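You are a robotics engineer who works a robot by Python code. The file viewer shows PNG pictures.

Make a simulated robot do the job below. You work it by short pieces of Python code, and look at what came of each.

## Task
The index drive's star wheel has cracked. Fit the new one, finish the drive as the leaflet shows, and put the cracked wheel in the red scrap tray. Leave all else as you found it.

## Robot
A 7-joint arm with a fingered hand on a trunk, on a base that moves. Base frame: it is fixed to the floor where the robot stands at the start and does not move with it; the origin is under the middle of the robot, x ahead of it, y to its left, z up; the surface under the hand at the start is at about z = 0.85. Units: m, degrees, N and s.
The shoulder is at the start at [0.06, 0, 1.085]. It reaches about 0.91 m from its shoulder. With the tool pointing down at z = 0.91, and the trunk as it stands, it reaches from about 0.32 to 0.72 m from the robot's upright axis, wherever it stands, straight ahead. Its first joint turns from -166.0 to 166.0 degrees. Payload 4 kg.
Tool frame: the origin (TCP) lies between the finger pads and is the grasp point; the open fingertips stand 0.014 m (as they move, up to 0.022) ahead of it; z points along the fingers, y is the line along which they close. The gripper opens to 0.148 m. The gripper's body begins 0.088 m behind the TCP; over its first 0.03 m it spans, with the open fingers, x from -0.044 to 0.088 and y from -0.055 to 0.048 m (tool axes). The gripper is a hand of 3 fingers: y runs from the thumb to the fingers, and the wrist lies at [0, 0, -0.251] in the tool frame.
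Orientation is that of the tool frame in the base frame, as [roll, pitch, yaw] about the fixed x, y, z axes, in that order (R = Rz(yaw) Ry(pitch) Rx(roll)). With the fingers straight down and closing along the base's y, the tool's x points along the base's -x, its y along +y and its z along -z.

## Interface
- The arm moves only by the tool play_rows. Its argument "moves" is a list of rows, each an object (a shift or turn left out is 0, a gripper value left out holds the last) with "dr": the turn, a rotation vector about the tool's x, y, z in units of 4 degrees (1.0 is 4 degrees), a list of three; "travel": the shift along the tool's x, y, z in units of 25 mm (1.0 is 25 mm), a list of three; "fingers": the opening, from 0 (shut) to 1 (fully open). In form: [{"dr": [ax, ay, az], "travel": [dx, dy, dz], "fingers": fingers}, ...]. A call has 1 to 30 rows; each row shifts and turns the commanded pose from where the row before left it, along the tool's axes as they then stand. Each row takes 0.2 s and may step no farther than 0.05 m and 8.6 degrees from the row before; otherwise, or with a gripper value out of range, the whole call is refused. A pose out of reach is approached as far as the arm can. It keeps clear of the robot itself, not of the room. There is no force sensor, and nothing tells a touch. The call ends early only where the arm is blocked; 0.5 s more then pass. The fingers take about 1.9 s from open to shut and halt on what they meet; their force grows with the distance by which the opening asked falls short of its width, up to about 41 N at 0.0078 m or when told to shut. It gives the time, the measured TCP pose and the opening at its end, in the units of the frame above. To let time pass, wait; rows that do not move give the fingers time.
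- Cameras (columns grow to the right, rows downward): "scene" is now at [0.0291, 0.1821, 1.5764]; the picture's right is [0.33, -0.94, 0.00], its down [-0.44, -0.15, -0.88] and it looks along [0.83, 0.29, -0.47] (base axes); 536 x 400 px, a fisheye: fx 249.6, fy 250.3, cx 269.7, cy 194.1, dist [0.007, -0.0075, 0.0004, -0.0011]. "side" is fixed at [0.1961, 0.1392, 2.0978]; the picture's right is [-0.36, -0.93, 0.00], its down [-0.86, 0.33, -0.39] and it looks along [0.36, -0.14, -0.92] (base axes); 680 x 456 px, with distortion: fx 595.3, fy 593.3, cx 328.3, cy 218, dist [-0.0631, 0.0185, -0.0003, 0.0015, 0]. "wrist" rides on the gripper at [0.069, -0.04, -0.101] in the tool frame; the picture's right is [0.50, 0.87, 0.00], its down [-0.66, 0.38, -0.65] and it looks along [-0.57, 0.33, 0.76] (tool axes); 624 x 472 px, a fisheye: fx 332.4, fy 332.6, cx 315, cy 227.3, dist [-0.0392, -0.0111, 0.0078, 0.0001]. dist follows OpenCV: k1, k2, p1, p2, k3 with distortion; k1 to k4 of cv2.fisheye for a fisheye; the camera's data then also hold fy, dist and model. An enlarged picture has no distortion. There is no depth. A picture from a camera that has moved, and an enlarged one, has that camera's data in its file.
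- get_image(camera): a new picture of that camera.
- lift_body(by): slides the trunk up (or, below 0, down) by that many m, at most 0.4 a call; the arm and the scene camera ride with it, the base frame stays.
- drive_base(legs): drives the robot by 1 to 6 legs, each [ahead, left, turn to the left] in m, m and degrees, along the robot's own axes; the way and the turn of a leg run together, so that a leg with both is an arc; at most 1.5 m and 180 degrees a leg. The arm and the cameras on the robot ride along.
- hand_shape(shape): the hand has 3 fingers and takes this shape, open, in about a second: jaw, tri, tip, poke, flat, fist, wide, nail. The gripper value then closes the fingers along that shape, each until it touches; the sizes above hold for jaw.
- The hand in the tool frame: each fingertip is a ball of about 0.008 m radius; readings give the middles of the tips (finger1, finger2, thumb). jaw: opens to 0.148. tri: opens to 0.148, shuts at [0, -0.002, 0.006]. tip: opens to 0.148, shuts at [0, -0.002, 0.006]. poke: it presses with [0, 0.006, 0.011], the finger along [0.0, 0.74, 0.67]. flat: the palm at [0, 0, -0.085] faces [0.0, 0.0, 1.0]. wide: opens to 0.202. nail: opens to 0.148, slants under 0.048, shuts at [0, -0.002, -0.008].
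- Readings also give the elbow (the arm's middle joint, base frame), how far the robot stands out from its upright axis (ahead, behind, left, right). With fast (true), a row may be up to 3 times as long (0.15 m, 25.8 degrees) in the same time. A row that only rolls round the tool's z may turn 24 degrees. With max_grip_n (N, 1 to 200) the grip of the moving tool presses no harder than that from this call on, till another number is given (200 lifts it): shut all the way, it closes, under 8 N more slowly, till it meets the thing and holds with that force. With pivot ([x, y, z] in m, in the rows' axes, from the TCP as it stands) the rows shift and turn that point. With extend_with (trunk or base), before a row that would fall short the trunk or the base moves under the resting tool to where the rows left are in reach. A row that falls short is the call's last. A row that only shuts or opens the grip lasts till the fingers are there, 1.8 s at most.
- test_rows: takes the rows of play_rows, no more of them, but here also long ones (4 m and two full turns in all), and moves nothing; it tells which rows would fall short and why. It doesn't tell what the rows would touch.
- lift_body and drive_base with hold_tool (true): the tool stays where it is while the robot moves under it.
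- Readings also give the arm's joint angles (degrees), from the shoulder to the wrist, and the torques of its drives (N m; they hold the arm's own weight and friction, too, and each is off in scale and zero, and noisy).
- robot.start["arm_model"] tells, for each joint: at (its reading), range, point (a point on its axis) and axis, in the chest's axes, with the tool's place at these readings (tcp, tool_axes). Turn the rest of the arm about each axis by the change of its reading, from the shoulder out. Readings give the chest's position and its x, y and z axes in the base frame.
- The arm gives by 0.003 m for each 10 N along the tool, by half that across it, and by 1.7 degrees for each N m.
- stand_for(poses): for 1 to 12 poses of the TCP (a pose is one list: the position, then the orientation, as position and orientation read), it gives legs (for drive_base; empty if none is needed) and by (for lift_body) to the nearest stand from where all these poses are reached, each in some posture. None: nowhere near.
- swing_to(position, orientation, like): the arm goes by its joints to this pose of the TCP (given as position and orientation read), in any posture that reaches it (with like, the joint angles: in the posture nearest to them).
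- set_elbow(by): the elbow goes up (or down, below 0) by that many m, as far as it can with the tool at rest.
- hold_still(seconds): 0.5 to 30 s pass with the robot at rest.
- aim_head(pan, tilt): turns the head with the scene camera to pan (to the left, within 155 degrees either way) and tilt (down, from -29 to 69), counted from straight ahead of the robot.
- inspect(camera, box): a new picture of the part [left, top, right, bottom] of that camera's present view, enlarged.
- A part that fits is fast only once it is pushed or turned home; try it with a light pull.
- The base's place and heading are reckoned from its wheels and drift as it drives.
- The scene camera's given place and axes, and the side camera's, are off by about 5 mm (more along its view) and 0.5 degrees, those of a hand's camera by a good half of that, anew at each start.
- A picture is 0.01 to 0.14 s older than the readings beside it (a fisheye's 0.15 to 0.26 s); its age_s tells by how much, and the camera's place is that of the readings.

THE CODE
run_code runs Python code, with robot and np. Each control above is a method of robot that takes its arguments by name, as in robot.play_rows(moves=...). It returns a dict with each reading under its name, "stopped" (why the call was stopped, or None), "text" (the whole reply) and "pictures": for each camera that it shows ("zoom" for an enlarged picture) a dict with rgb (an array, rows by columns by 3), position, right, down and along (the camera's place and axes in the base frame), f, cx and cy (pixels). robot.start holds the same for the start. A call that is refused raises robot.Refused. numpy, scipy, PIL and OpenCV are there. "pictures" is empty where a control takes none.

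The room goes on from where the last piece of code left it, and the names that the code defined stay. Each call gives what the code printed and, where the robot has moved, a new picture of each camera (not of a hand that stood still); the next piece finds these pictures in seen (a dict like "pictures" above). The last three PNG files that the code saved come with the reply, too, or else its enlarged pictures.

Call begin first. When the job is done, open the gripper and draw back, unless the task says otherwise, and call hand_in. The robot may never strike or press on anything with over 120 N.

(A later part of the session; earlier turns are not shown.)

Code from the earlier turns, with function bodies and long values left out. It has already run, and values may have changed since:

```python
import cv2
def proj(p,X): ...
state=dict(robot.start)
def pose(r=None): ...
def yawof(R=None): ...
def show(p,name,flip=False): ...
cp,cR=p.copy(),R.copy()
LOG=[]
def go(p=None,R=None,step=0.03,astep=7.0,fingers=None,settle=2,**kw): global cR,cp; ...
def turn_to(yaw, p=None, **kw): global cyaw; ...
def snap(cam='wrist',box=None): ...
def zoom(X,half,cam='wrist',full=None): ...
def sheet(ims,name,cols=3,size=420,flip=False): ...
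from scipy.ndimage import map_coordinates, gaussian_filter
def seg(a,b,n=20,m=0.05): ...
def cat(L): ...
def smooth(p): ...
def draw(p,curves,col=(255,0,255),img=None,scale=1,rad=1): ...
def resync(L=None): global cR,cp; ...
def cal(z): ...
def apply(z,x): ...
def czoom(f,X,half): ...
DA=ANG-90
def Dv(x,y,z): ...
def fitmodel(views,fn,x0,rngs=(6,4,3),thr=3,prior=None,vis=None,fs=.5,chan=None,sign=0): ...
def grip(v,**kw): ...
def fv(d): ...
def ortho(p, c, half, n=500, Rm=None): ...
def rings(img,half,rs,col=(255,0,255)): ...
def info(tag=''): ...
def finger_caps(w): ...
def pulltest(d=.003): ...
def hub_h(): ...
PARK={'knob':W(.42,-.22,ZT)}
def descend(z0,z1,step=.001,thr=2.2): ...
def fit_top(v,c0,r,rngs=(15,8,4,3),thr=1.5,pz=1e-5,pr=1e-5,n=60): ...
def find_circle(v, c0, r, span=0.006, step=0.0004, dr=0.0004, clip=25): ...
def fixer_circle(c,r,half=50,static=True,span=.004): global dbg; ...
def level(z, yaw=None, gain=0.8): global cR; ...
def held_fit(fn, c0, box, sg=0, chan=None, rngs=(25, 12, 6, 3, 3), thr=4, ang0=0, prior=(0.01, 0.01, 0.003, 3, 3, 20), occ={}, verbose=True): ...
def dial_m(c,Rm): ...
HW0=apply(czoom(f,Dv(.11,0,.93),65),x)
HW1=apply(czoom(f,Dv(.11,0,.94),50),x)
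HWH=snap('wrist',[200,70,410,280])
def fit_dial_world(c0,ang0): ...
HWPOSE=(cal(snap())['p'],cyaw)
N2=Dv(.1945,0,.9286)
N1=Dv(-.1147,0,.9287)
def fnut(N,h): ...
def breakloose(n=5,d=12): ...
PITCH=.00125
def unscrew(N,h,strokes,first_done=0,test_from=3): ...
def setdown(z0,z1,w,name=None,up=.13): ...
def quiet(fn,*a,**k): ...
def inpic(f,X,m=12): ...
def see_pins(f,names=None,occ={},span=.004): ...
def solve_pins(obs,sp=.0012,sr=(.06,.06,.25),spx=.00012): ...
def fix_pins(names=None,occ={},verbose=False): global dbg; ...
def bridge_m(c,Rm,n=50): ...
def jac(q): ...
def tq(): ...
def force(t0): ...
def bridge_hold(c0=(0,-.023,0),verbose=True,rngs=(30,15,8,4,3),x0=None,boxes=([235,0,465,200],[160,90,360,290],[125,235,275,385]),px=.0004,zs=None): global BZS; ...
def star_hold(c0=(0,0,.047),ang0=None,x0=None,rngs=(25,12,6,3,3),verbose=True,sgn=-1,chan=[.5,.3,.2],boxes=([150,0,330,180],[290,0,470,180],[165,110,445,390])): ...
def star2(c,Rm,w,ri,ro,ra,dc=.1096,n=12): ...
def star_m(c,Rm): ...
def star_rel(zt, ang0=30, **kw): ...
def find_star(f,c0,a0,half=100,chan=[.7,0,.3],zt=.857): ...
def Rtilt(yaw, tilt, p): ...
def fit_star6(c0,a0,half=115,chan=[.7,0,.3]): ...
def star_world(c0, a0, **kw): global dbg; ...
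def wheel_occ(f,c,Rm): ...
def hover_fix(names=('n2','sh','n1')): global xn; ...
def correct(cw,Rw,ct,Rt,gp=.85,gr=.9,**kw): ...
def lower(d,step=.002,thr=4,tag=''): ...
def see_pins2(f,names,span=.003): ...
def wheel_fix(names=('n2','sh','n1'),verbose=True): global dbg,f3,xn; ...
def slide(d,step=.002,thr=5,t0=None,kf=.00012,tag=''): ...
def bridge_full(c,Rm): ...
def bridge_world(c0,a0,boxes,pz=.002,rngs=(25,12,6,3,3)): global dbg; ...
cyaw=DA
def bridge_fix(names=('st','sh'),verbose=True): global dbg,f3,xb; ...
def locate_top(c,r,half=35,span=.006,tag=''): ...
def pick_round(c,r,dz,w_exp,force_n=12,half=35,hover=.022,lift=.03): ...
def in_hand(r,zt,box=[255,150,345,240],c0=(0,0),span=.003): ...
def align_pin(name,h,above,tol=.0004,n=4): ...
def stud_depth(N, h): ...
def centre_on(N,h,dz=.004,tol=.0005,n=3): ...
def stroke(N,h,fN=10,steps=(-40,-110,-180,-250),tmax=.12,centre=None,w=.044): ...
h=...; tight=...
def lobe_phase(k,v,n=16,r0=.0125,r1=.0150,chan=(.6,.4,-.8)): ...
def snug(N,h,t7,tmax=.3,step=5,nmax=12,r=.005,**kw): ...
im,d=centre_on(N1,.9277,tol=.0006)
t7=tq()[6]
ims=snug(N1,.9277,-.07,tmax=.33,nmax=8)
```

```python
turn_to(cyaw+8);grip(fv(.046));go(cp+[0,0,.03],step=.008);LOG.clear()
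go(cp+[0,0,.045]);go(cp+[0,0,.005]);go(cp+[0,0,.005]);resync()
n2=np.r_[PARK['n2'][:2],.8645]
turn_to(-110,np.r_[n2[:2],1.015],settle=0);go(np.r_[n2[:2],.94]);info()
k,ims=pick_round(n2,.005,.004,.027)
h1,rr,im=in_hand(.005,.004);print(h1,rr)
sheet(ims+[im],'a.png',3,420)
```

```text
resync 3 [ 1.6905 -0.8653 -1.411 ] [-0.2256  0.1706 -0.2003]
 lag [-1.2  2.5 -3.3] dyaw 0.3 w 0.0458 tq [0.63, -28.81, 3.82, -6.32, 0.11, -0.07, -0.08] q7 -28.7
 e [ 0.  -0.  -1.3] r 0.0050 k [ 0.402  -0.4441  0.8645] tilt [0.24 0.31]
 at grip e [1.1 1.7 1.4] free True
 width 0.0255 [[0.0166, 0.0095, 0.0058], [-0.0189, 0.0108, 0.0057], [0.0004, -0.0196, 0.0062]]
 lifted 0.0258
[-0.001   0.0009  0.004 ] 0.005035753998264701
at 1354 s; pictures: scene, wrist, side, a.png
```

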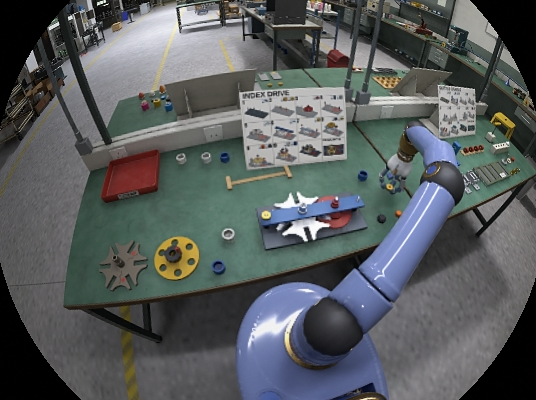

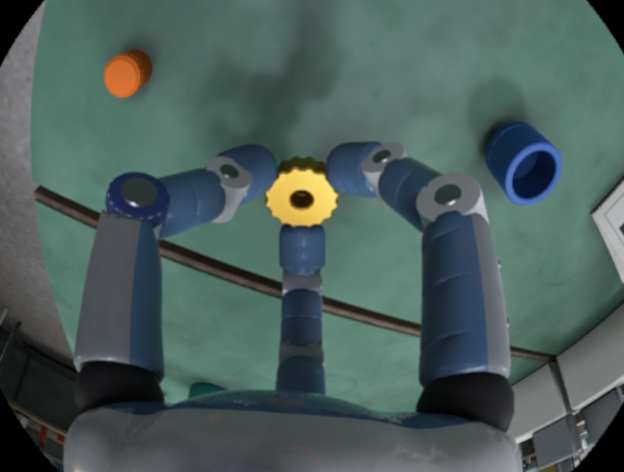

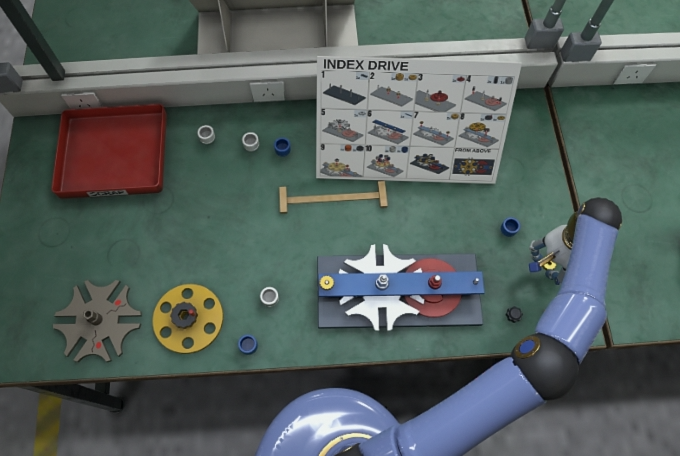

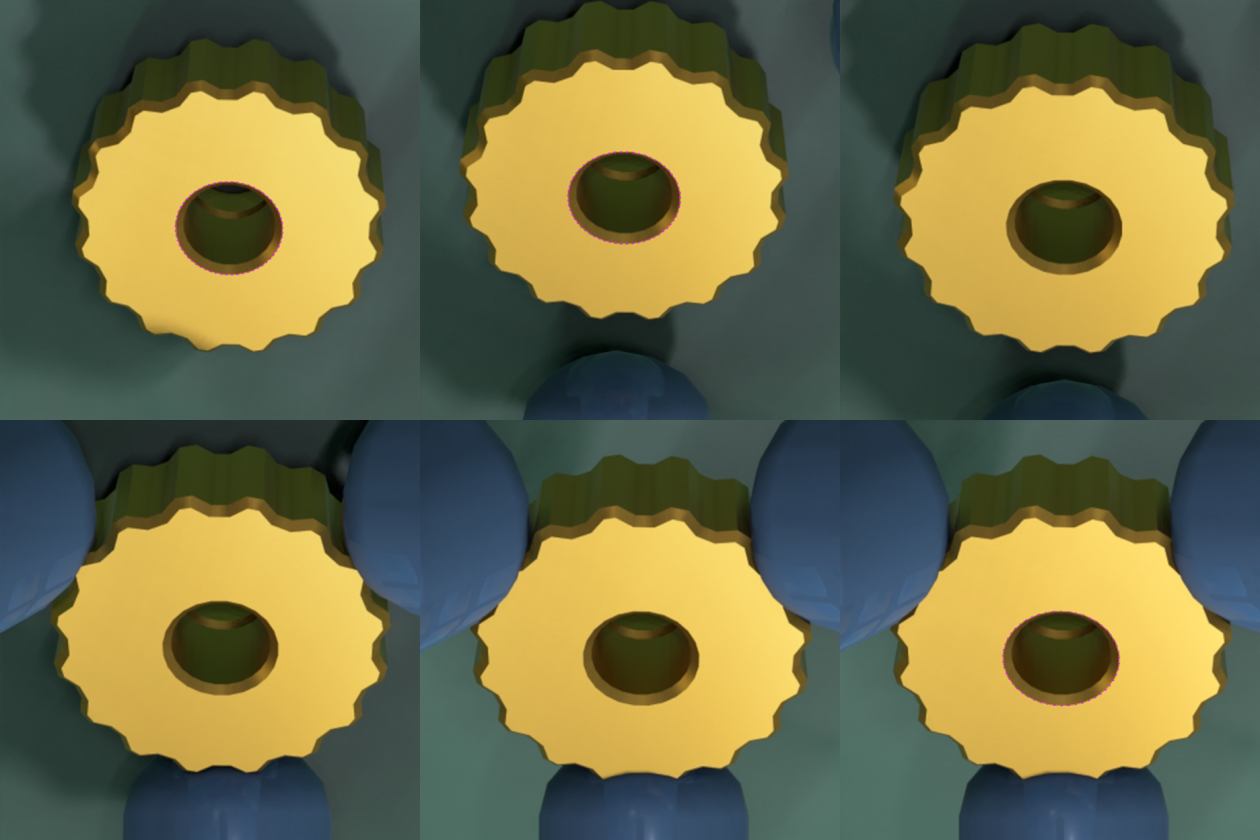

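```python
go(np.r_[cp[:2],1.0],step=.02,settle=0)
turn_to(-50,np.r_[N2[:2],1.0],settle=0);go(np.r_[N2[:2],.984]);info()
h1,rr,im2=in_hand(.005,.004);print(h1,rr);hb=h1+[0,0,.015]
v,im,e=align_pin('n2',hb,.053,n=0);sheet([im2,im],'a.png',2,500)
```

```text
lag [-1.4  1.4 -2.5] dyaw 0.3 w 0.0264 tq [0.54, -19.19, 4.69, -6.27, 0.13, -0.07, -0.07] q7 -66.6
[-0.0013  0.0011  0.004 ] 0.005037881058969313
 e [-0.99 -0.74 -0.39] tilt [0.07 0.51]
at 1359 s; pictures: scene, wrist, side, a.png
```

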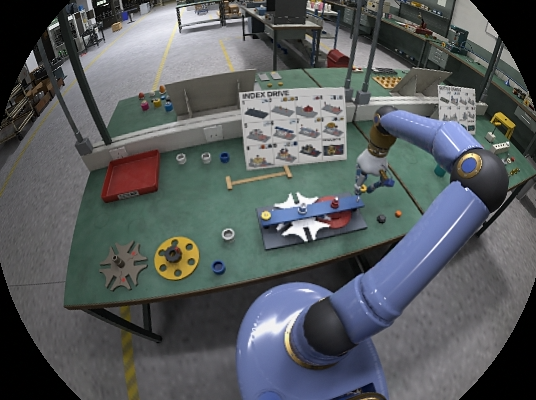

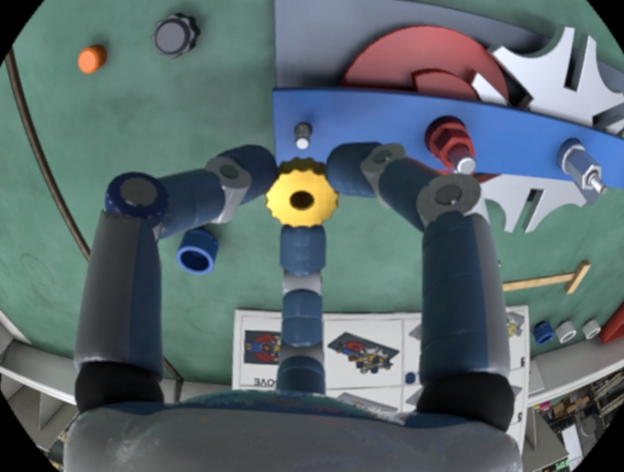

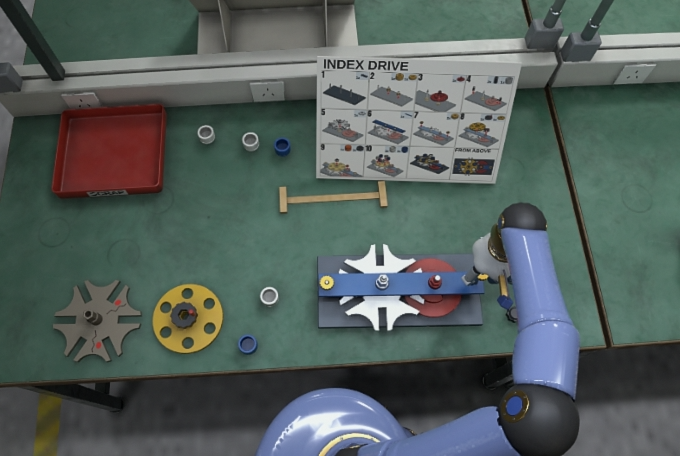

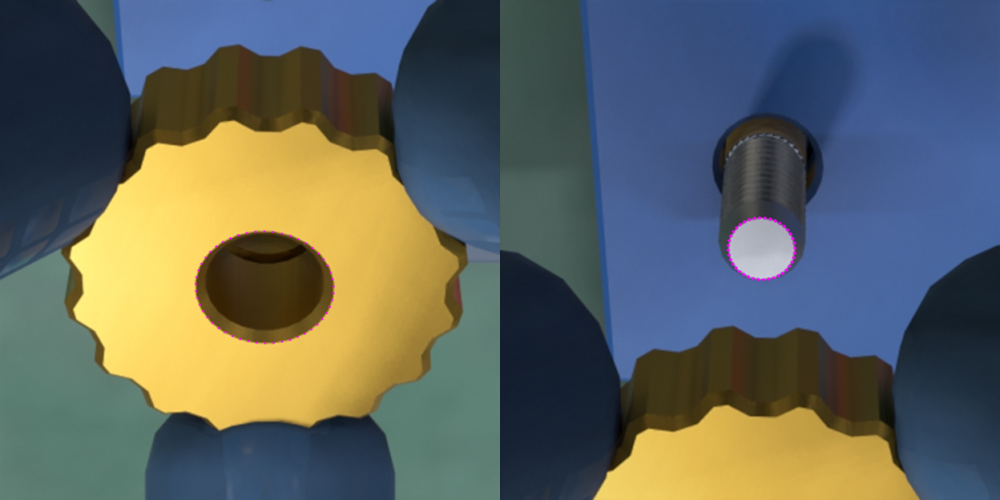

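```python
level(v);v,im,e=align_pin('n2',hb,.05)
assert np.linalg.norm(e[:2])<.0008
ztrue=.9287+.05-e[2];dzc=cp[2]-ztrue;print('dzc',dzc)
tN=tq()
go(cp-[0,0,.026],step=.006)
ok=slide(.019,step=.0015,thr=3,t0=tN)
print('true TCP z',cp[2]-dzc)
k,v,d,im2=stud_depth(N2,.9325);print(d)
sheet([im,im2,zoom(N2,14,'scene')],'a.png',3,420)
```

```text
e [-0.16 -1.84 -4.97] tilt [-0.16  0.11]
 e [-1.04  0.07  0.82] tilt [-0.04  0.07]
 e [-0.23  0.11  0.87] tilt [-0.15  0.06]
dzc 0.0026464595846141803
 z 0.9530 read 0.9526 [ 0.13  0.36 -1.58 -0.01]
 z 0.9515 read 0.9501 [ 0.11  0.01 -0.29 -0.01]
 z 0.9500 read 0.9491 [ 0.09  0.04 -0.34 -0.01]
 z 0.9485 read 0.9466 [ 0.08  0.02 -0.52 -0.01]
 z 0.9470 read 0.9448 [-0.81 -0.48  0.02 -0.01]
 z 0.9455 read 0.9441 [-0.13 -0.05 -0.17 -0.01]
 z 0.9440 read 0.9437 [-0.17  1.18 -0.44 -0.01]
 z 0.9425 read 0.9412 [-0.24  0.51  0.17 -0.01]
 z 0.9410 read 0.9406 [-0.16  0.37 -0.03  0.01]
 z 0.9395 read 0.9386 [-1.18  1.05  0.16 -0.  ]
 z 0.9380 read 0.9378 [-0.93  0.09 -0.25  0.02]
 z 0.9365 read 0.9374 [-0.29 -0.41  3.56  0.01]
contact
true TCP z 0.9338334011651102
-0.003499999999999996
at 1372 s; pictures: scene, wrist, side, a.png
```

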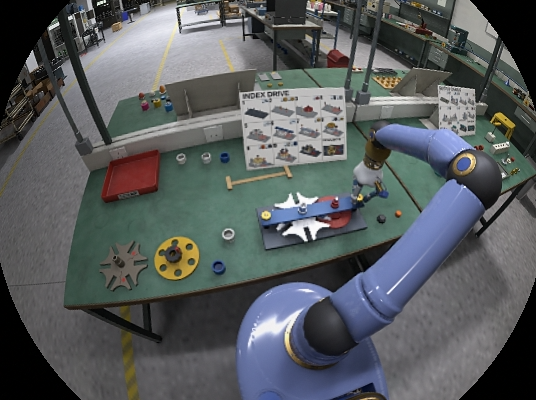

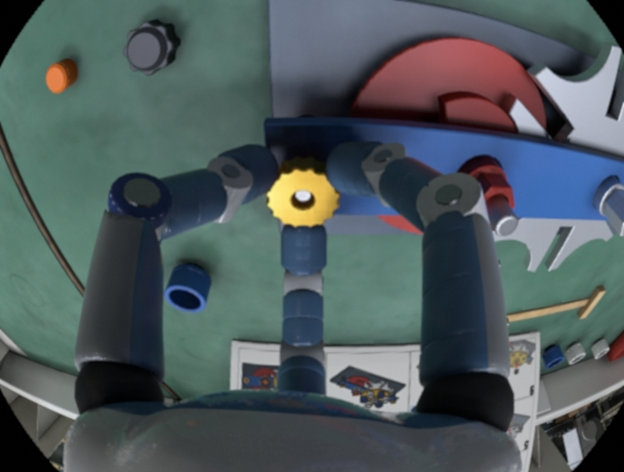

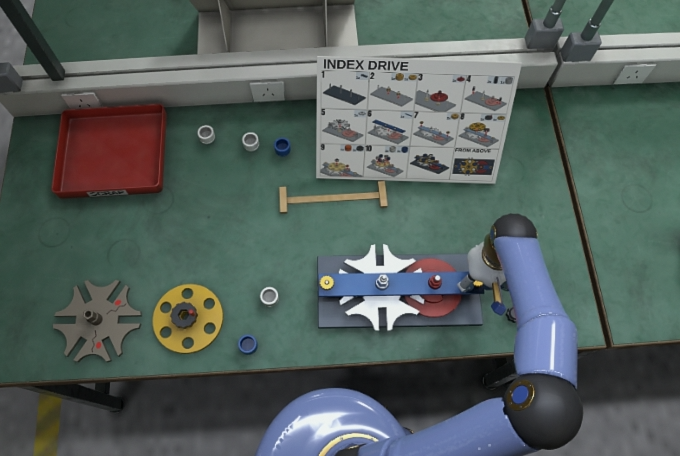

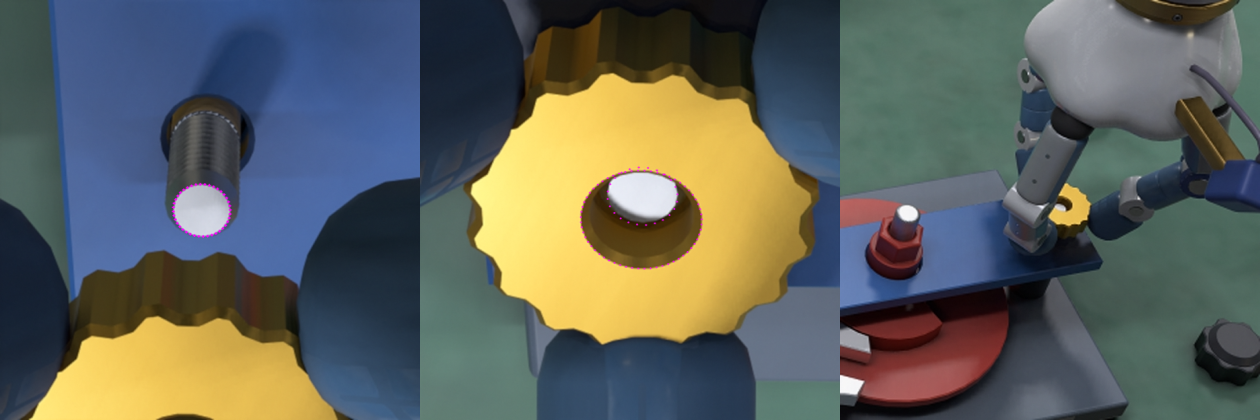

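```python
go(cp+[0,0,.0015],settle=1);grip(fv(.044));LOG.clear();turn_to(-10);turn_to(20);turn_to(30);resync()
h=.9323
im,d=centre_on(N2,h);ims=[im]
grip(0,max_grip_n=10);info('gripped');t0=tq()
go(cp-[0,0,.0008],settle=2);print(force(t0))
for y_ in (-40,-110,-180,-250):
    turn_to(y_,cp-[0,0,PITCH*(cyaw-y_)/360],astep=8);print(y_,round(tq()[6]-t0[6],2))
h-=.001
k,v,d,im=stud_depth(N2,h);print(d);ims.append(im)
assert d>-.0033
for i in range(3):
    h,im,tight=stroke(N2,h);ims.append(im)
    if tight: break
k,v,d,im=stud_depth(N2,h);print(h,d);ims.append(im);sheet(ims,'a.png',3,400)
```

```text
resync 3 [-0.421   0.187  -1.9132] [-0.0733  0.246   0.3   ]
  e [1.3 0.8 0.1] stud over top -3.5
  e [ 0.5 -0.3  0.2] stud over top -3.5
  e [-0.3  0.3  0.3] stud over top -3.5
gripped lag [ 0.9 -0.4 -0.4] dyaw -0.0 w 0.0255 tq [-0.18, -19.43, 6.05, -4.8, 0.13, -0.09, -0.04] q7 -133.8
[ 0.25  2.57 -1.15 -0.04]
-40 -0.03
-110 -0.02
-180 0.0
-250 -0.04
-0.0031999999999999954
  e [-0.1  1.1 -1.2] stud over top -3.3
  e [ 0.8  0.7 -0.7] stud over top -3.3
  e [-0.5 -1.1  0.7] stud over top -3.3
  w 0.025 t7 -0.06
  torque [np.float64(0.0), np.float64(0.01), np.float64(0.0), np.float64(0.03)] [-1.14 -2.88 -5.62  0.08]
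  e [ 0.2 -0.2 -0.5] stud over top -2.3
  w 0.0287 t7 -0.06
  torque [np.float64(-0.02), np.float64(0.02), np.float64(0.02), np.float64(0.04)] [ 1.   -0.15 -5.86  0.09]
  e [-0.4 -0.8 -0.5] stud over top -1.4
  e [ 0.5  0.4 -0.8] stud over top -1.4
  w 0.0254 t7 -0.05
  torque [np.float64(-0.03), np.float64(-0.02), np.float64(0.02), np.float64(-0.02)] [ 1.54  2.25 -6.49  0.04]
0.9283833333333329 1.3010426069826053e-17
at 1455 s; pictures: scene, wrist, side, a.png
```

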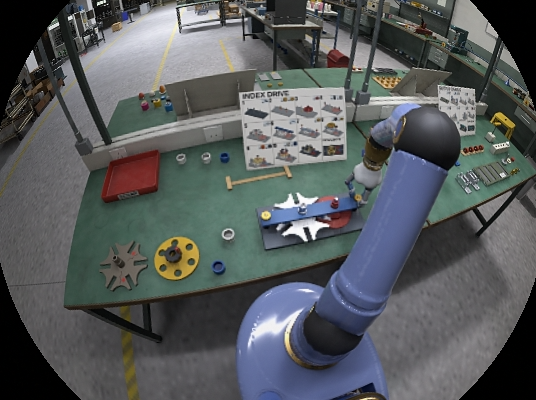

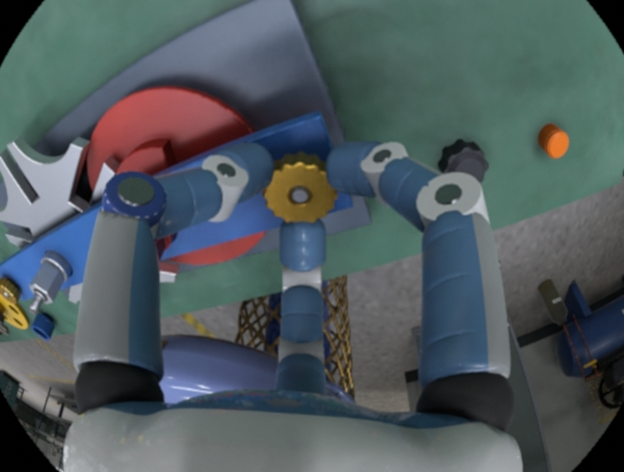

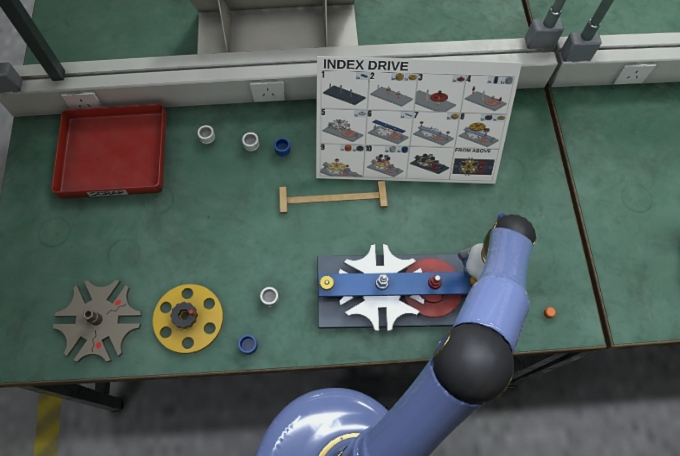

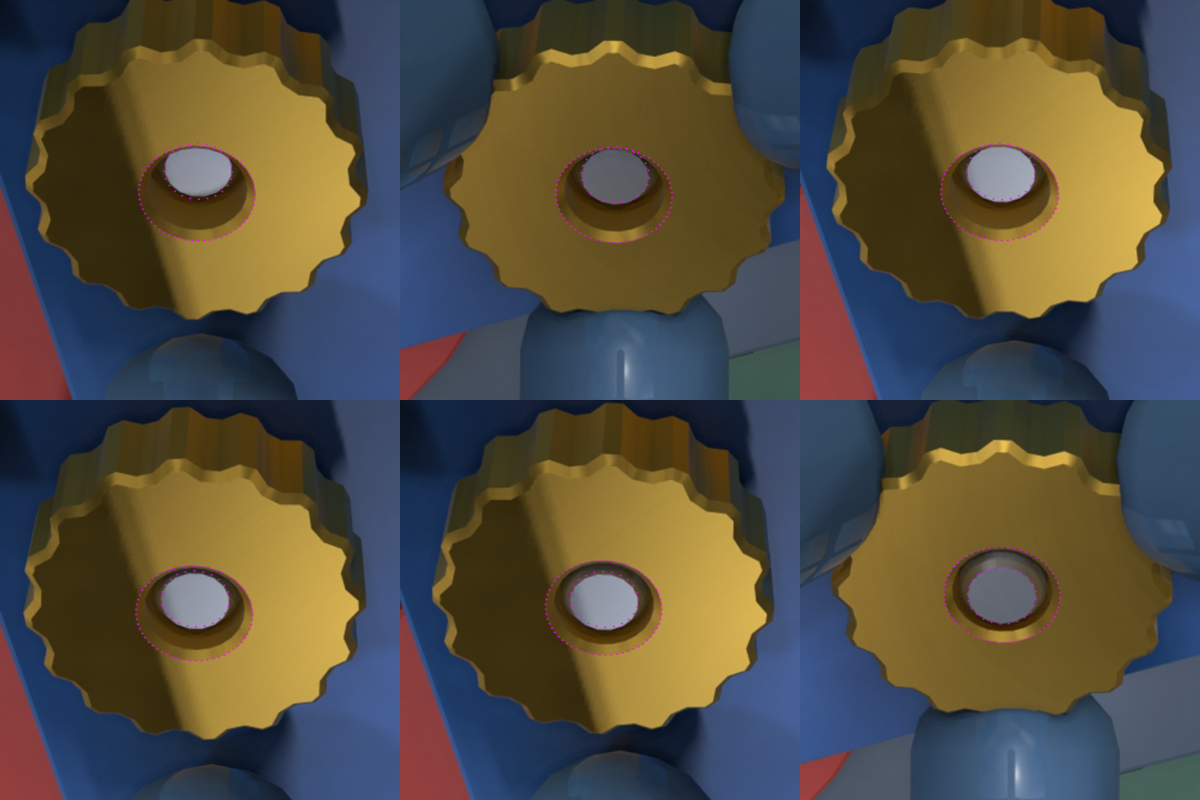

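```python
ims=[]
for i in range(3):
    h,im,tight=stroke(N2,max(h,.9277),steps=list(range(10,-251,-20)),tmax=.115);ims.append(im)
    if tight: break
k,v,d,im=stud_depth(N2,.9277);print(h,d,tight);ims.append(im);info()
sheet(ims,'a.png',3,400)
```

```text
e [ 0.6  0.6 -2.2] stud over top -0.3
  e [ 0.1  0.  -0.9] stud over top -0.3
  w 0.0272 t7 -0.07
  torque [np.float64(-0.01), np.float64(0.03), np.float64(0.02), np.float64(0.02), np.float64(0.04), np.float64(0.03), np.float64(0.04), np.float64(0.0), np.float64(0.01), np.float64(0.01), np.float64(-0.01), np.float64(0.01), np.float64(0.0), np.float64(-0.01)] [ 0.02  0.63 -6.35  0.06]
  e [-1.1 -1.8 -0.2] stud over top 0.7
  e [ 0.3 -0.4 -0.5] stud over top 0.7
  w 0.0254 t7 -0.05
  torque [np.float64(-0.02), np.float64(-0.02), np.float64(-0.01), np.float64(0.02), np.float64(0.05), np.float64(0.16)] at -90
0.9272833333333332 0.0009000000000000154 True
 lag [1.7 0.2 4.9] dyaw 0.5 w 0.0253 tq [0.17, -22.09, 4.81, -6.49, 0.43, 0.43, 0.11] q7 -28.4
at 1503 s; pictures: scene, wrist, side, a.png
```

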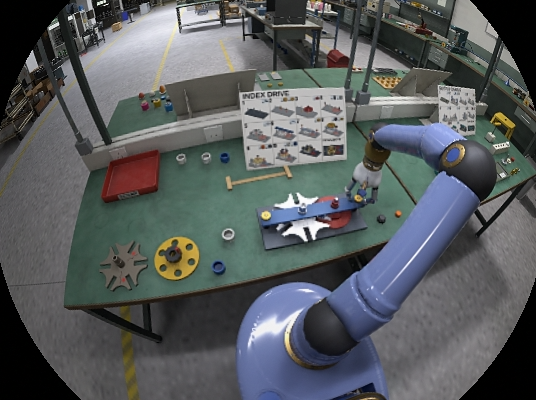

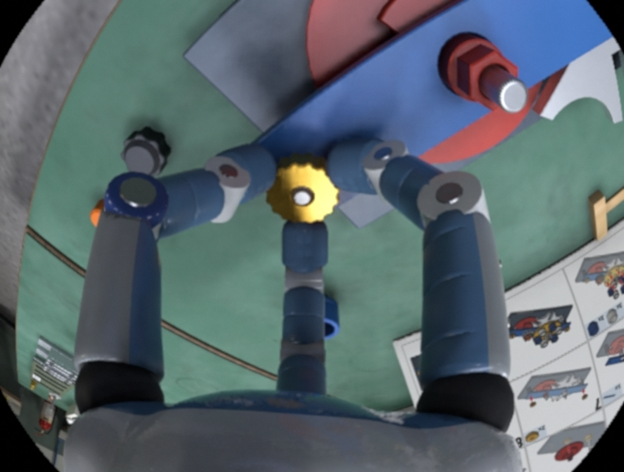

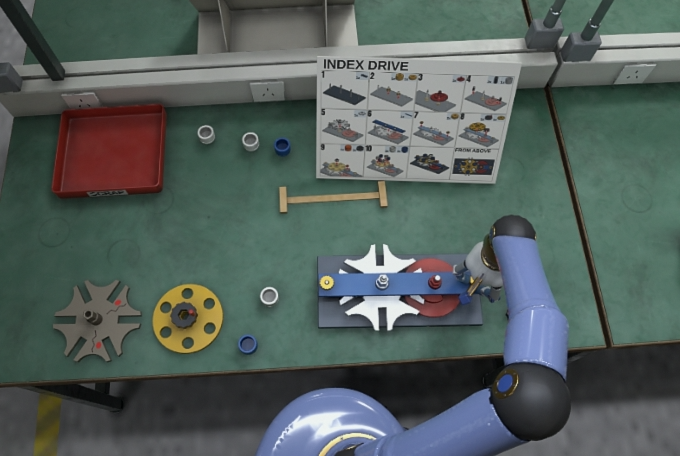

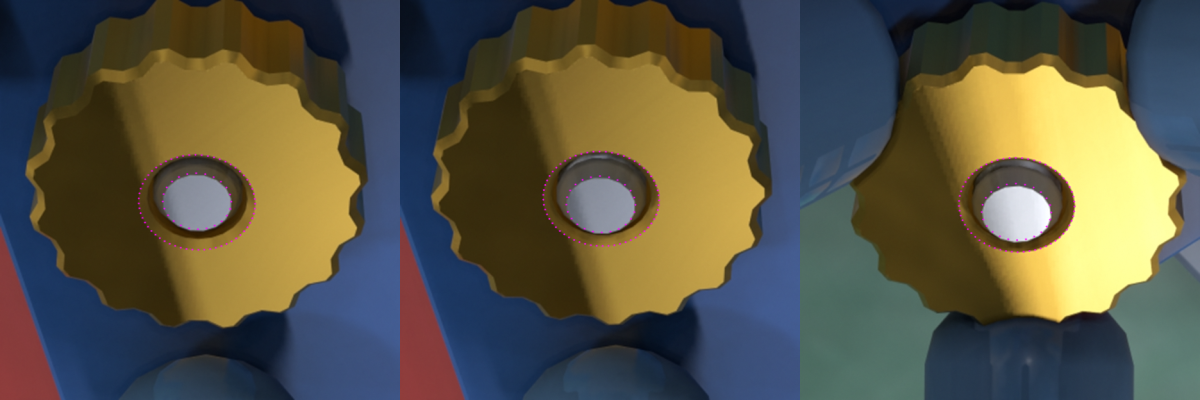

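```python
turn_to(cyaw+4);grip(fv(.044));LOG.clear();turn_to(-70);turn_to(-60);turn_to(-50);resync()
im,d=centre_on(N2,.9277,tol=.0006)
grip(0,max_grip_n=22);t7=tq()[6];print(t7)
ims=snug(N2,.9277,-.065,tmax=.285,nmax=14);sheet(ims[-6:],'a.png',3,400)
```

```text
resync 3 [-0.5165  0.5124  4.3894] [ 0.0257 -0.1754  0.2001]
  e [-0.4  0.3  1.3] stud over top 0.9
  e [ 1.2 -0.8 -0.3] stud over top 0.9
  e [-0.4  0.4  0.3] stud over top 0.9
-0.05
  yaw -50 read -49.6 phase -4.4 T 0.01 w 0.0266
  yaw -55 read -54.9 phase -4.3 T 0.03 w 0.026
  yaw -60 read -59.8 phase -4.8 T 0.12 w 0.0259
  yaw -65 read -64.7 phase -9.8 T 0.15 w 0.0259
  yaw -70 read -69.5 phase 7.9 T 0.17 w 0.0258
  yaw -75 read -74.6 phase 1.5 T 0.17 w 0.0258
  yaw -80 read -79.6 phase -4.8 T 0.18 w 0.0258
  yaw -85 read -84.4 phase -8.9 T 0.24 w 0.0259
  yaw -90 read -89.5 phase 9.1 T 0.26 w 0.0259
  yaw -95 read -94.5 phase 4.5 T 0.29 w 0.0258
at 1519 s; pictures: scene, wrist, side, a.png
```

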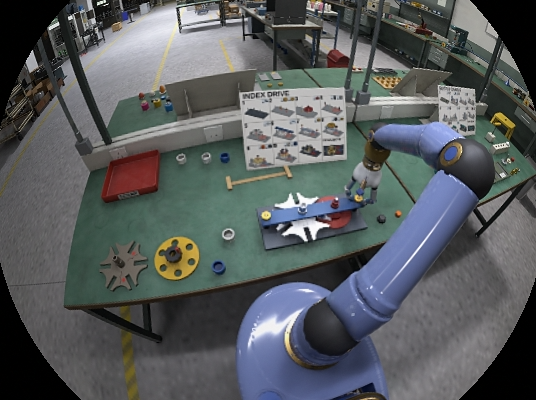

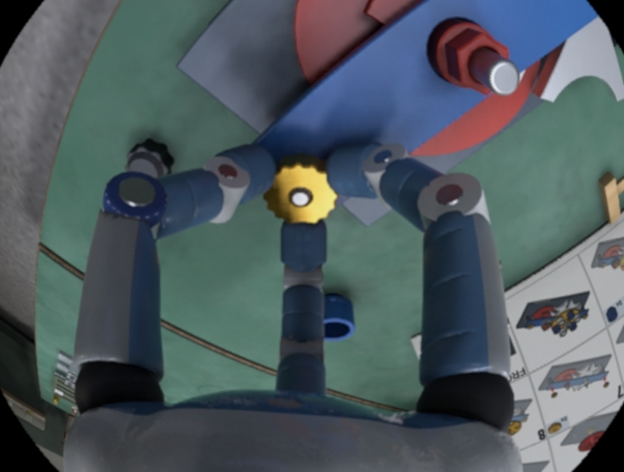

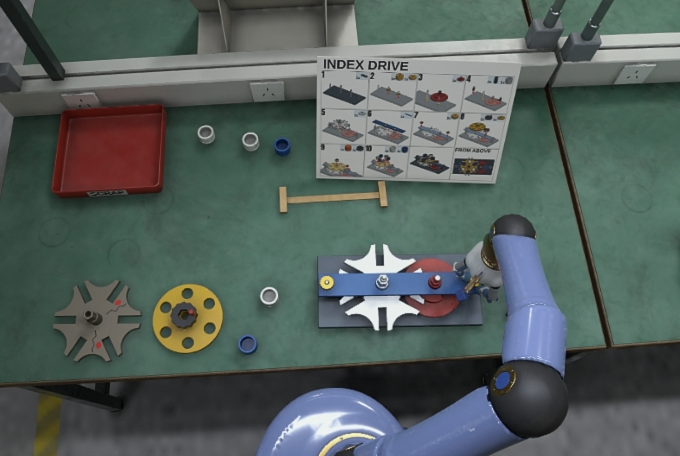

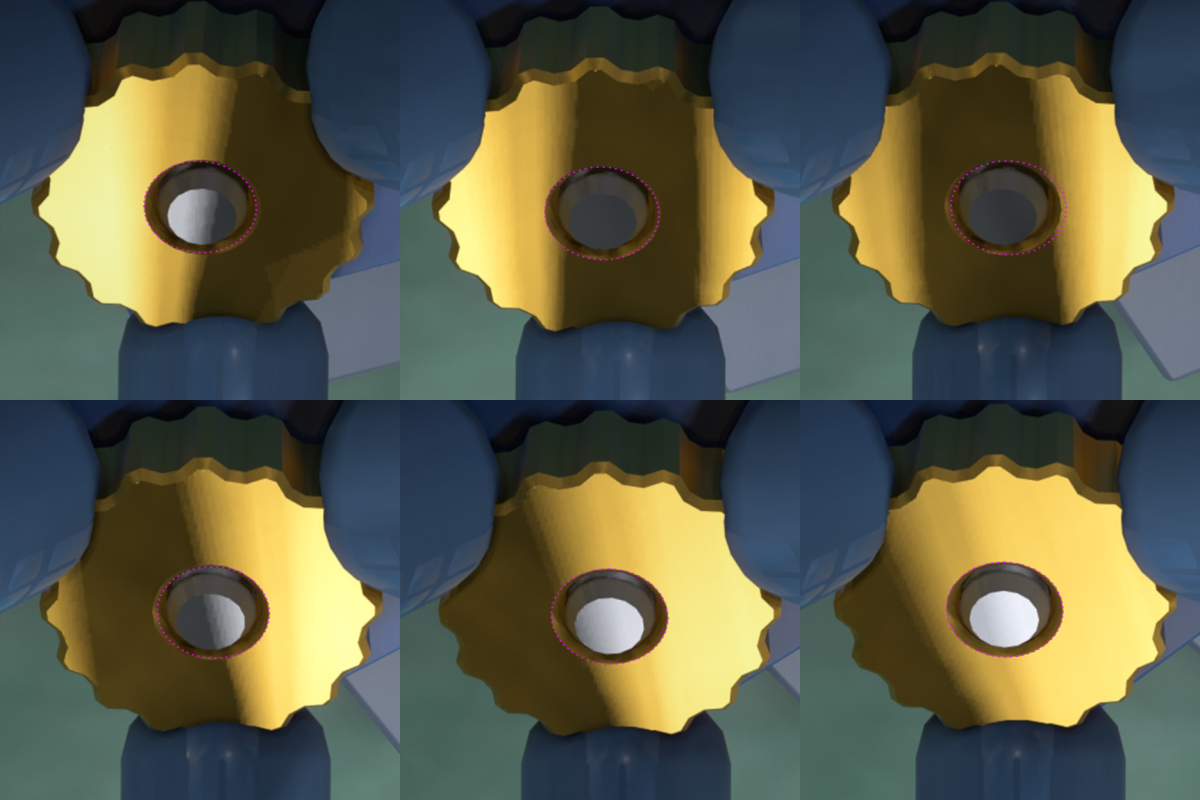

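```python
turn_to(cyaw+7);grip(fv(.044));go(cp+[0,0,.03],step=.008);LOG.clear()
go(cp+[0,0,.045]);go(cp+[0,0,.005]);go(cp+[0,0,.005]);resync()
turn_to(-63,Dv(.1096,0,1.01));grip(fv(.074))
z_,f,x=fix_pins(['st','sh'],verbose=True)
vh=apply(czoom(f,Dv(.1096,0,.935),35),x)
print(HWPOSE,HWH,type(HW0),type(HW1))
o=ortho(vh,Dv(.1096,0,.9335),.03,600);show(np.hstack([cv2.resize(vh['rgb'],(600,600)),o]),'a.png')
hp=np.array(HWPOSE[0])
go(np.r_[cp[:2],1.03],settle=0);go(np.r_[hp[:2],1.03],settle=0);go(np.r_[hp[:2],.98]);info()
f=cal(snap());vw=czoom(f,hp,70);show(vw,'b.png');sheet([HW0,HW1],'c.png',2,500)
```

```text
resync 3 [ 0.0218 -1.6887 -0.2   ] [ 0.1034 -0.0964 -0.0001]
  pins ['sh'] res [-0.   -0.01] x [ 0.37  0.55 -0.01] [ 0. -0.  0.]
(array([0.5758, 0.3219, 0.8878]), -63) {'position': array([ 0.3808, -0.1452,  1.1145]), 'right': array([ 0.5444,  0.8388, -0.0052]), 'down': array([ 0.6341, -0.4075,  0.6571]), 'along': array([ 0.5492, -0.361 , -0.7537]), 'f': 862.2, 'cx': 344.2, 'cy': 475.0, 'age_s': 0.223, 'rgb': array([[[ 86,  94, 109],
        [ 87,  95, 109],
        [ 89,  96, 110],
        ...,
        [ 75, 109, 169],
        [ 76, 109, 169],
        [ 76, 109, 169]],

       [[ 86,  94, 108],
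        [ 88,  95, 109],
        [ 87,  94, 109],
        ...,
        [ 75, 108, 168],
        [ 75, 107, 168],
        [ 76, 108, 169]],

       [[ 87,  93, 107],
        [ 87,  93, 108],
        [ 88,  95, 110],
        ...,
        [ 75, 108, 168],
        [ 75, 108, 169],
        [ 76, 108, 169]],

       ...,

       [[ 87, 119, 108],
        [ 87, 119, 108],
        [ 88, 120, 109],
        ...,
        [ 27,  27,  26],
        [ 26,  27,  27],
        [ 25,  27,  26]],

       [[ 87, 118, 107],
        [ 88, 119, 108],
        [ 87, 119, 107],
        ...,
        [ 52,  52,  52],
        [ 56,  56,  56],
        [ 59,  60,  59]],

       [[ 87, 119, 106],
        [ 88, 118, 106],
        [ 88, 119, 108],
        ...,
        [ 81,  81,  81],
        [ 87,  87,  86],
        [ 88,  88,  87]]], shape=(624, 624, 3), dtype=uint8), 'tp': array([ 0.4471, -0.1902,  1.0144]), 'tR': array([[-0.454 ,  0.891 ,  0.0016],
       [ 0.891 ,  0.454 , -0.007 ],
       [-0.007 , -0.0017, -1.    ]]), 'cam': 'wrist', 'cp': array([ 0.4465, -0.1905,  1.0139]), 'cR': array([[-0.454,  0.891,  0.   ],
       [ 0.891,  0.454,  0.   ],
       [ 0.   ,  0.   , -1.   ]])} <class 'dict'> <class 'dict'>
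 lag [2.7 1.3 0.5] dyaw -0.2 w 0.0738 tq [0.51, -20.55, 4.4, -6.38, 0.14, -0.02, -0.1] q7 27.3
at 1533 s; pictures: scene, wrist, side, a.png, b.png, c.png
```

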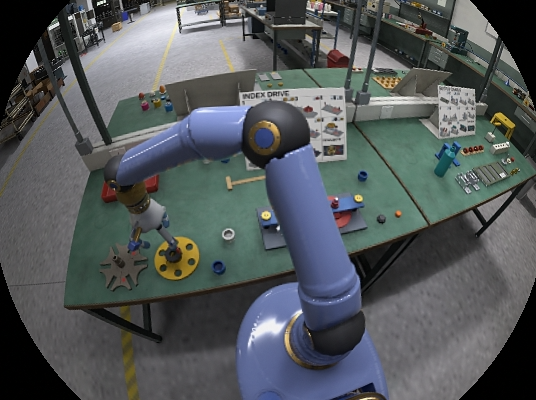

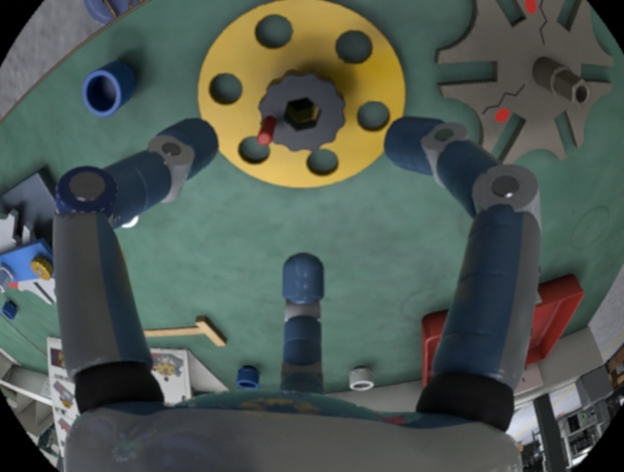

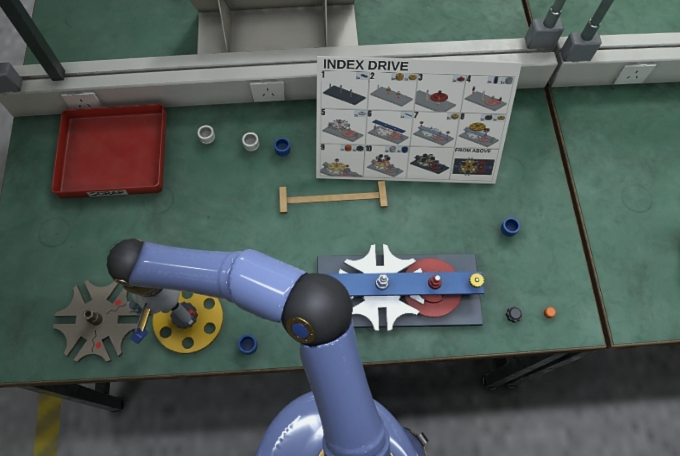

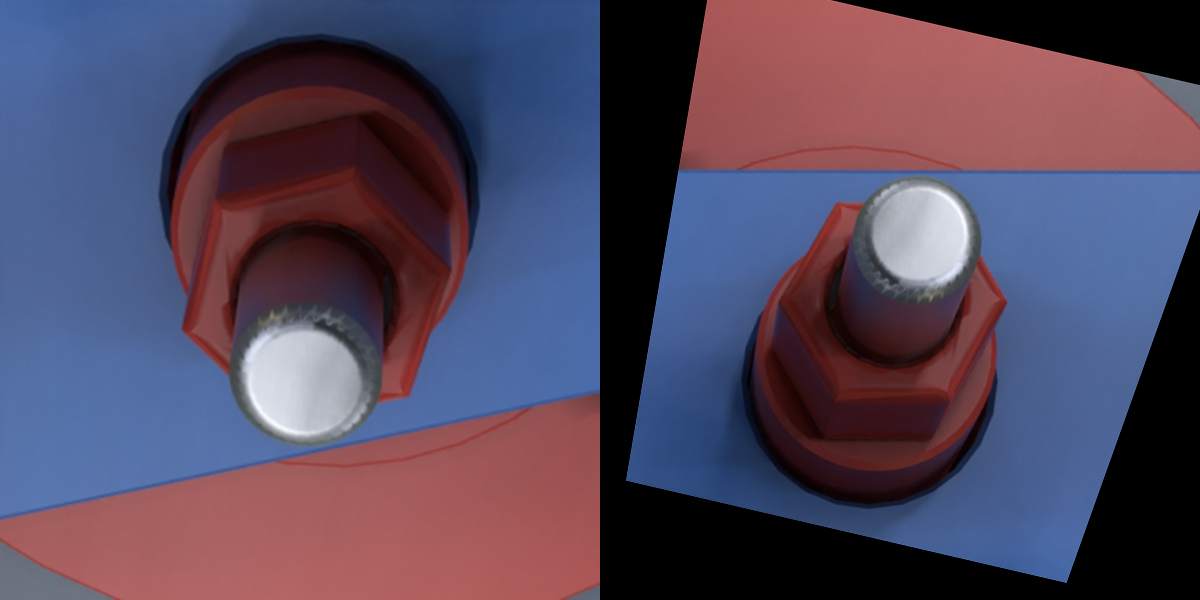

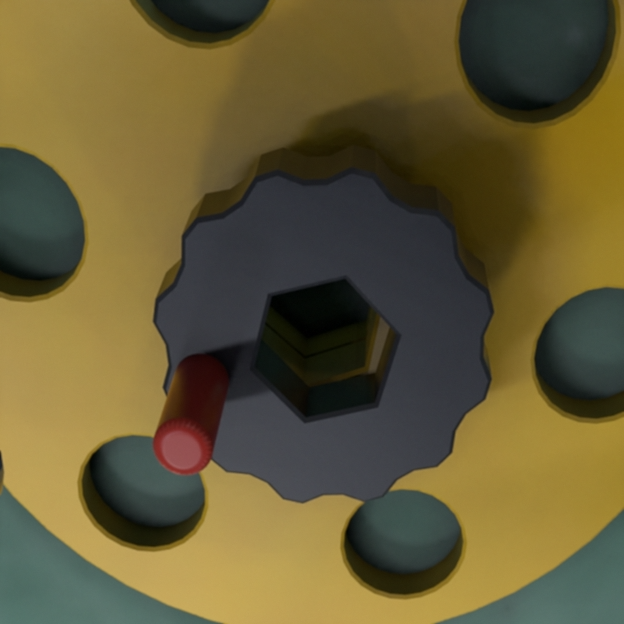

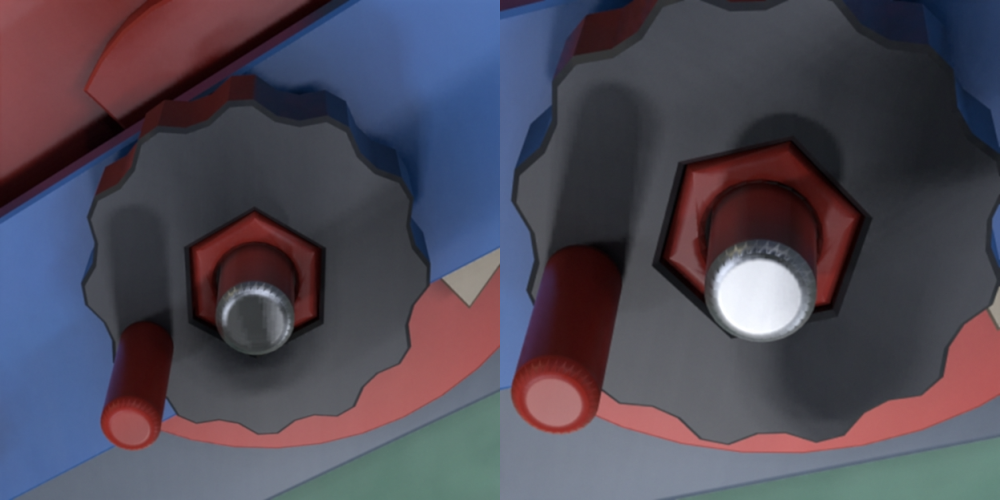

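```python
def hexm(c,r,ang,Rm=np.eye(3),n=10):
    V=[np.array(c)+Rm@np.array([r*np.cos(np.radians(ang+60*i)),r*np.sin(np.radians(ang+60*i)),0]) for i in range(6)]
    return [seg(V[i],V[(i+1)%6],n,.12) for i in range(6)]
def hw_world(c,ang,half=45,r=.0125):
    f=cal(snap());v=czoom(f,c,half)
    x=quiet(fitmodel,[v],lambda x:hexm([x[0],x[1],c[2]],x[3],x[2]),[c[0],c[1],ang,r],(25,12,6,4),thr=1.5,prior=[.005,.005,5,.0005],chan=[.33,.33,.33],sign=SGH,fs=1.5)
    return x,v,draw(v,hexm([x[0],x[1],c[2]],x[3],x[2]),rad=1.5)
SGH=0
x,v,im=hw_world(np.r_[hp[:2],.886],DA);print(x,x[2]-DA,v['p'])
o=ortho(v,np.r_[x[:2],.886],.035,600);sheet([im,rings(o,.035,[.028,.0125])],'a.png',2,600)
```

```text
[   0.5777    0.3216 -109.9349    0.0126] 0.18423332294801753 [0.5786 0.325  0.9806]
at 1533 s; pictures: a.png
```

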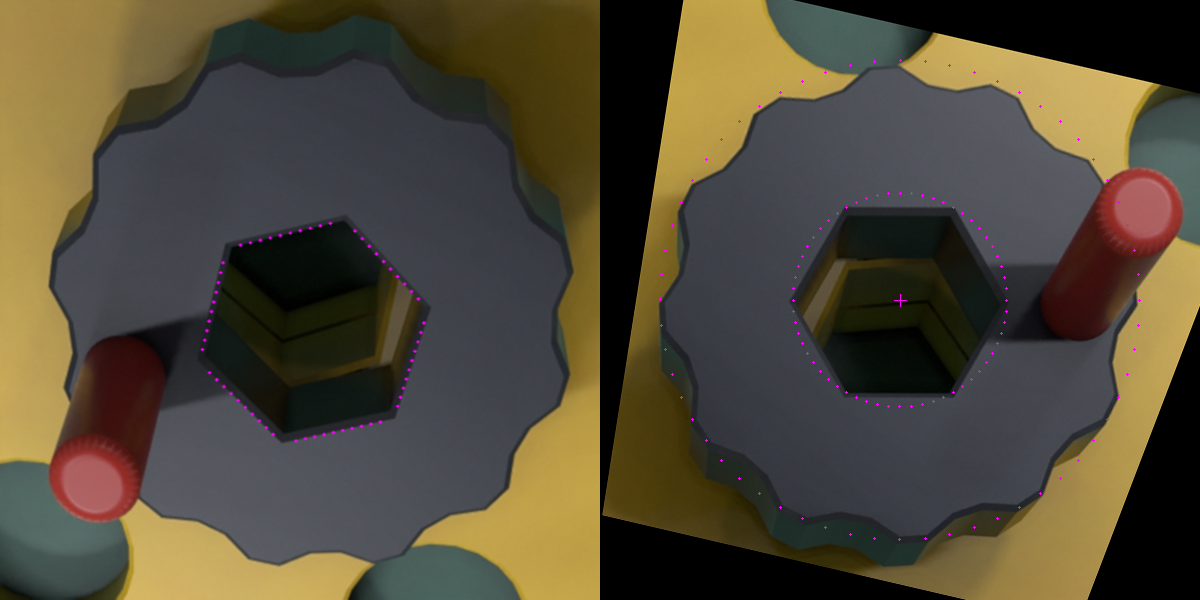

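```python
def hex_search(v,c,ang,Rm=np.eye(3),ro=.0131,dr=.0009,dz=.0008,span=.003,aspan=4):
    g=smooth(v).mean(2);best=None
    def score(cs,a):
        out=0
        for r,z_ in ((ro,0),(ro-dr,-dz)):
            for s,e in ((1,.00025),(-1,-.00025)):
                P=cat(hexm(Rm@[0,0,z_],r+e,a,Rm,7))[0];Q=(cs[:,None]+P[None]).reshape(-1,3)
                val=map_coordinates(g,proj(v,Q).T[::-1],order=1,mode='nearest').reshape(len(cs),-1)
                if s==1:o=val
                else: out=out+np.clip(np.abs(o-val),0,12).mean(1)
        return out
    c=np.array(c,float)
    for sp,st,asp,ast in ((span,.0003,aspan,2),(.0004,.0001,2,.4)):
        gs=np.arange(-sp,sp+1e-9,st);gx,gy=[a.ravel() for a in np.meshgrid(gs,gs)];cs=c+np.stack([gx,gy,0*gx],1)@Rm.T;best=None
        for a in ang+np.arange(-asp,asp+1e-9,ast):
            s=score(cs,a);i=s.argmax()
            if best is None or s[i]>best[0]:best=(s[i],cs[i],a)
        _,c,ang=best
    return c,ang,best[0],draw(v,hexm(c,ro,ang,Rm)+hexm(c+Rm@[0,0,-dz],ro-dr,ang,Rm),rad=1.2)
k=np.r_[x[:2],.886]
go(cp+(k+[0,0,.03]-v['p']),step=.012,settle=3);ims=[]
for i in range(3):
    f=cal(snap());v=czoom(f,k,50);k,a,s,im=hex_search(v,k,DA);e=k+[0,0,.03]-v['p'];print(k,a-DA,s,(e*1000).round(1),np.degrees(v['R'][:2,2]).round(2),yawof(v['R']));ims.append(im)
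    if np.linalg.norm(e)<.0008:break
    go(cp+.8*e,settle=3)
sheet(ims,'a.png',3,420)
```

```text
[0.5773 0.322  0.886 ] -0.4000000000000057 23.244852 [1.7 1.4 0.3] [-0.07 -0.34] -63.22967994698545
[0.577  0.3224 0.886 ] -0.4000000000000057 21.952122 [-0.7  0.6  1.1] [-0.06 -0.31] -63.20175198647862
[0.5765 0.3221 0.886 ] 0.0 21.86517 [0.6 0.9 0.4] [-0.05 -0.37] -63.22497050660203
at 1538 s; pictures: scene, wrist, side, a.png
```

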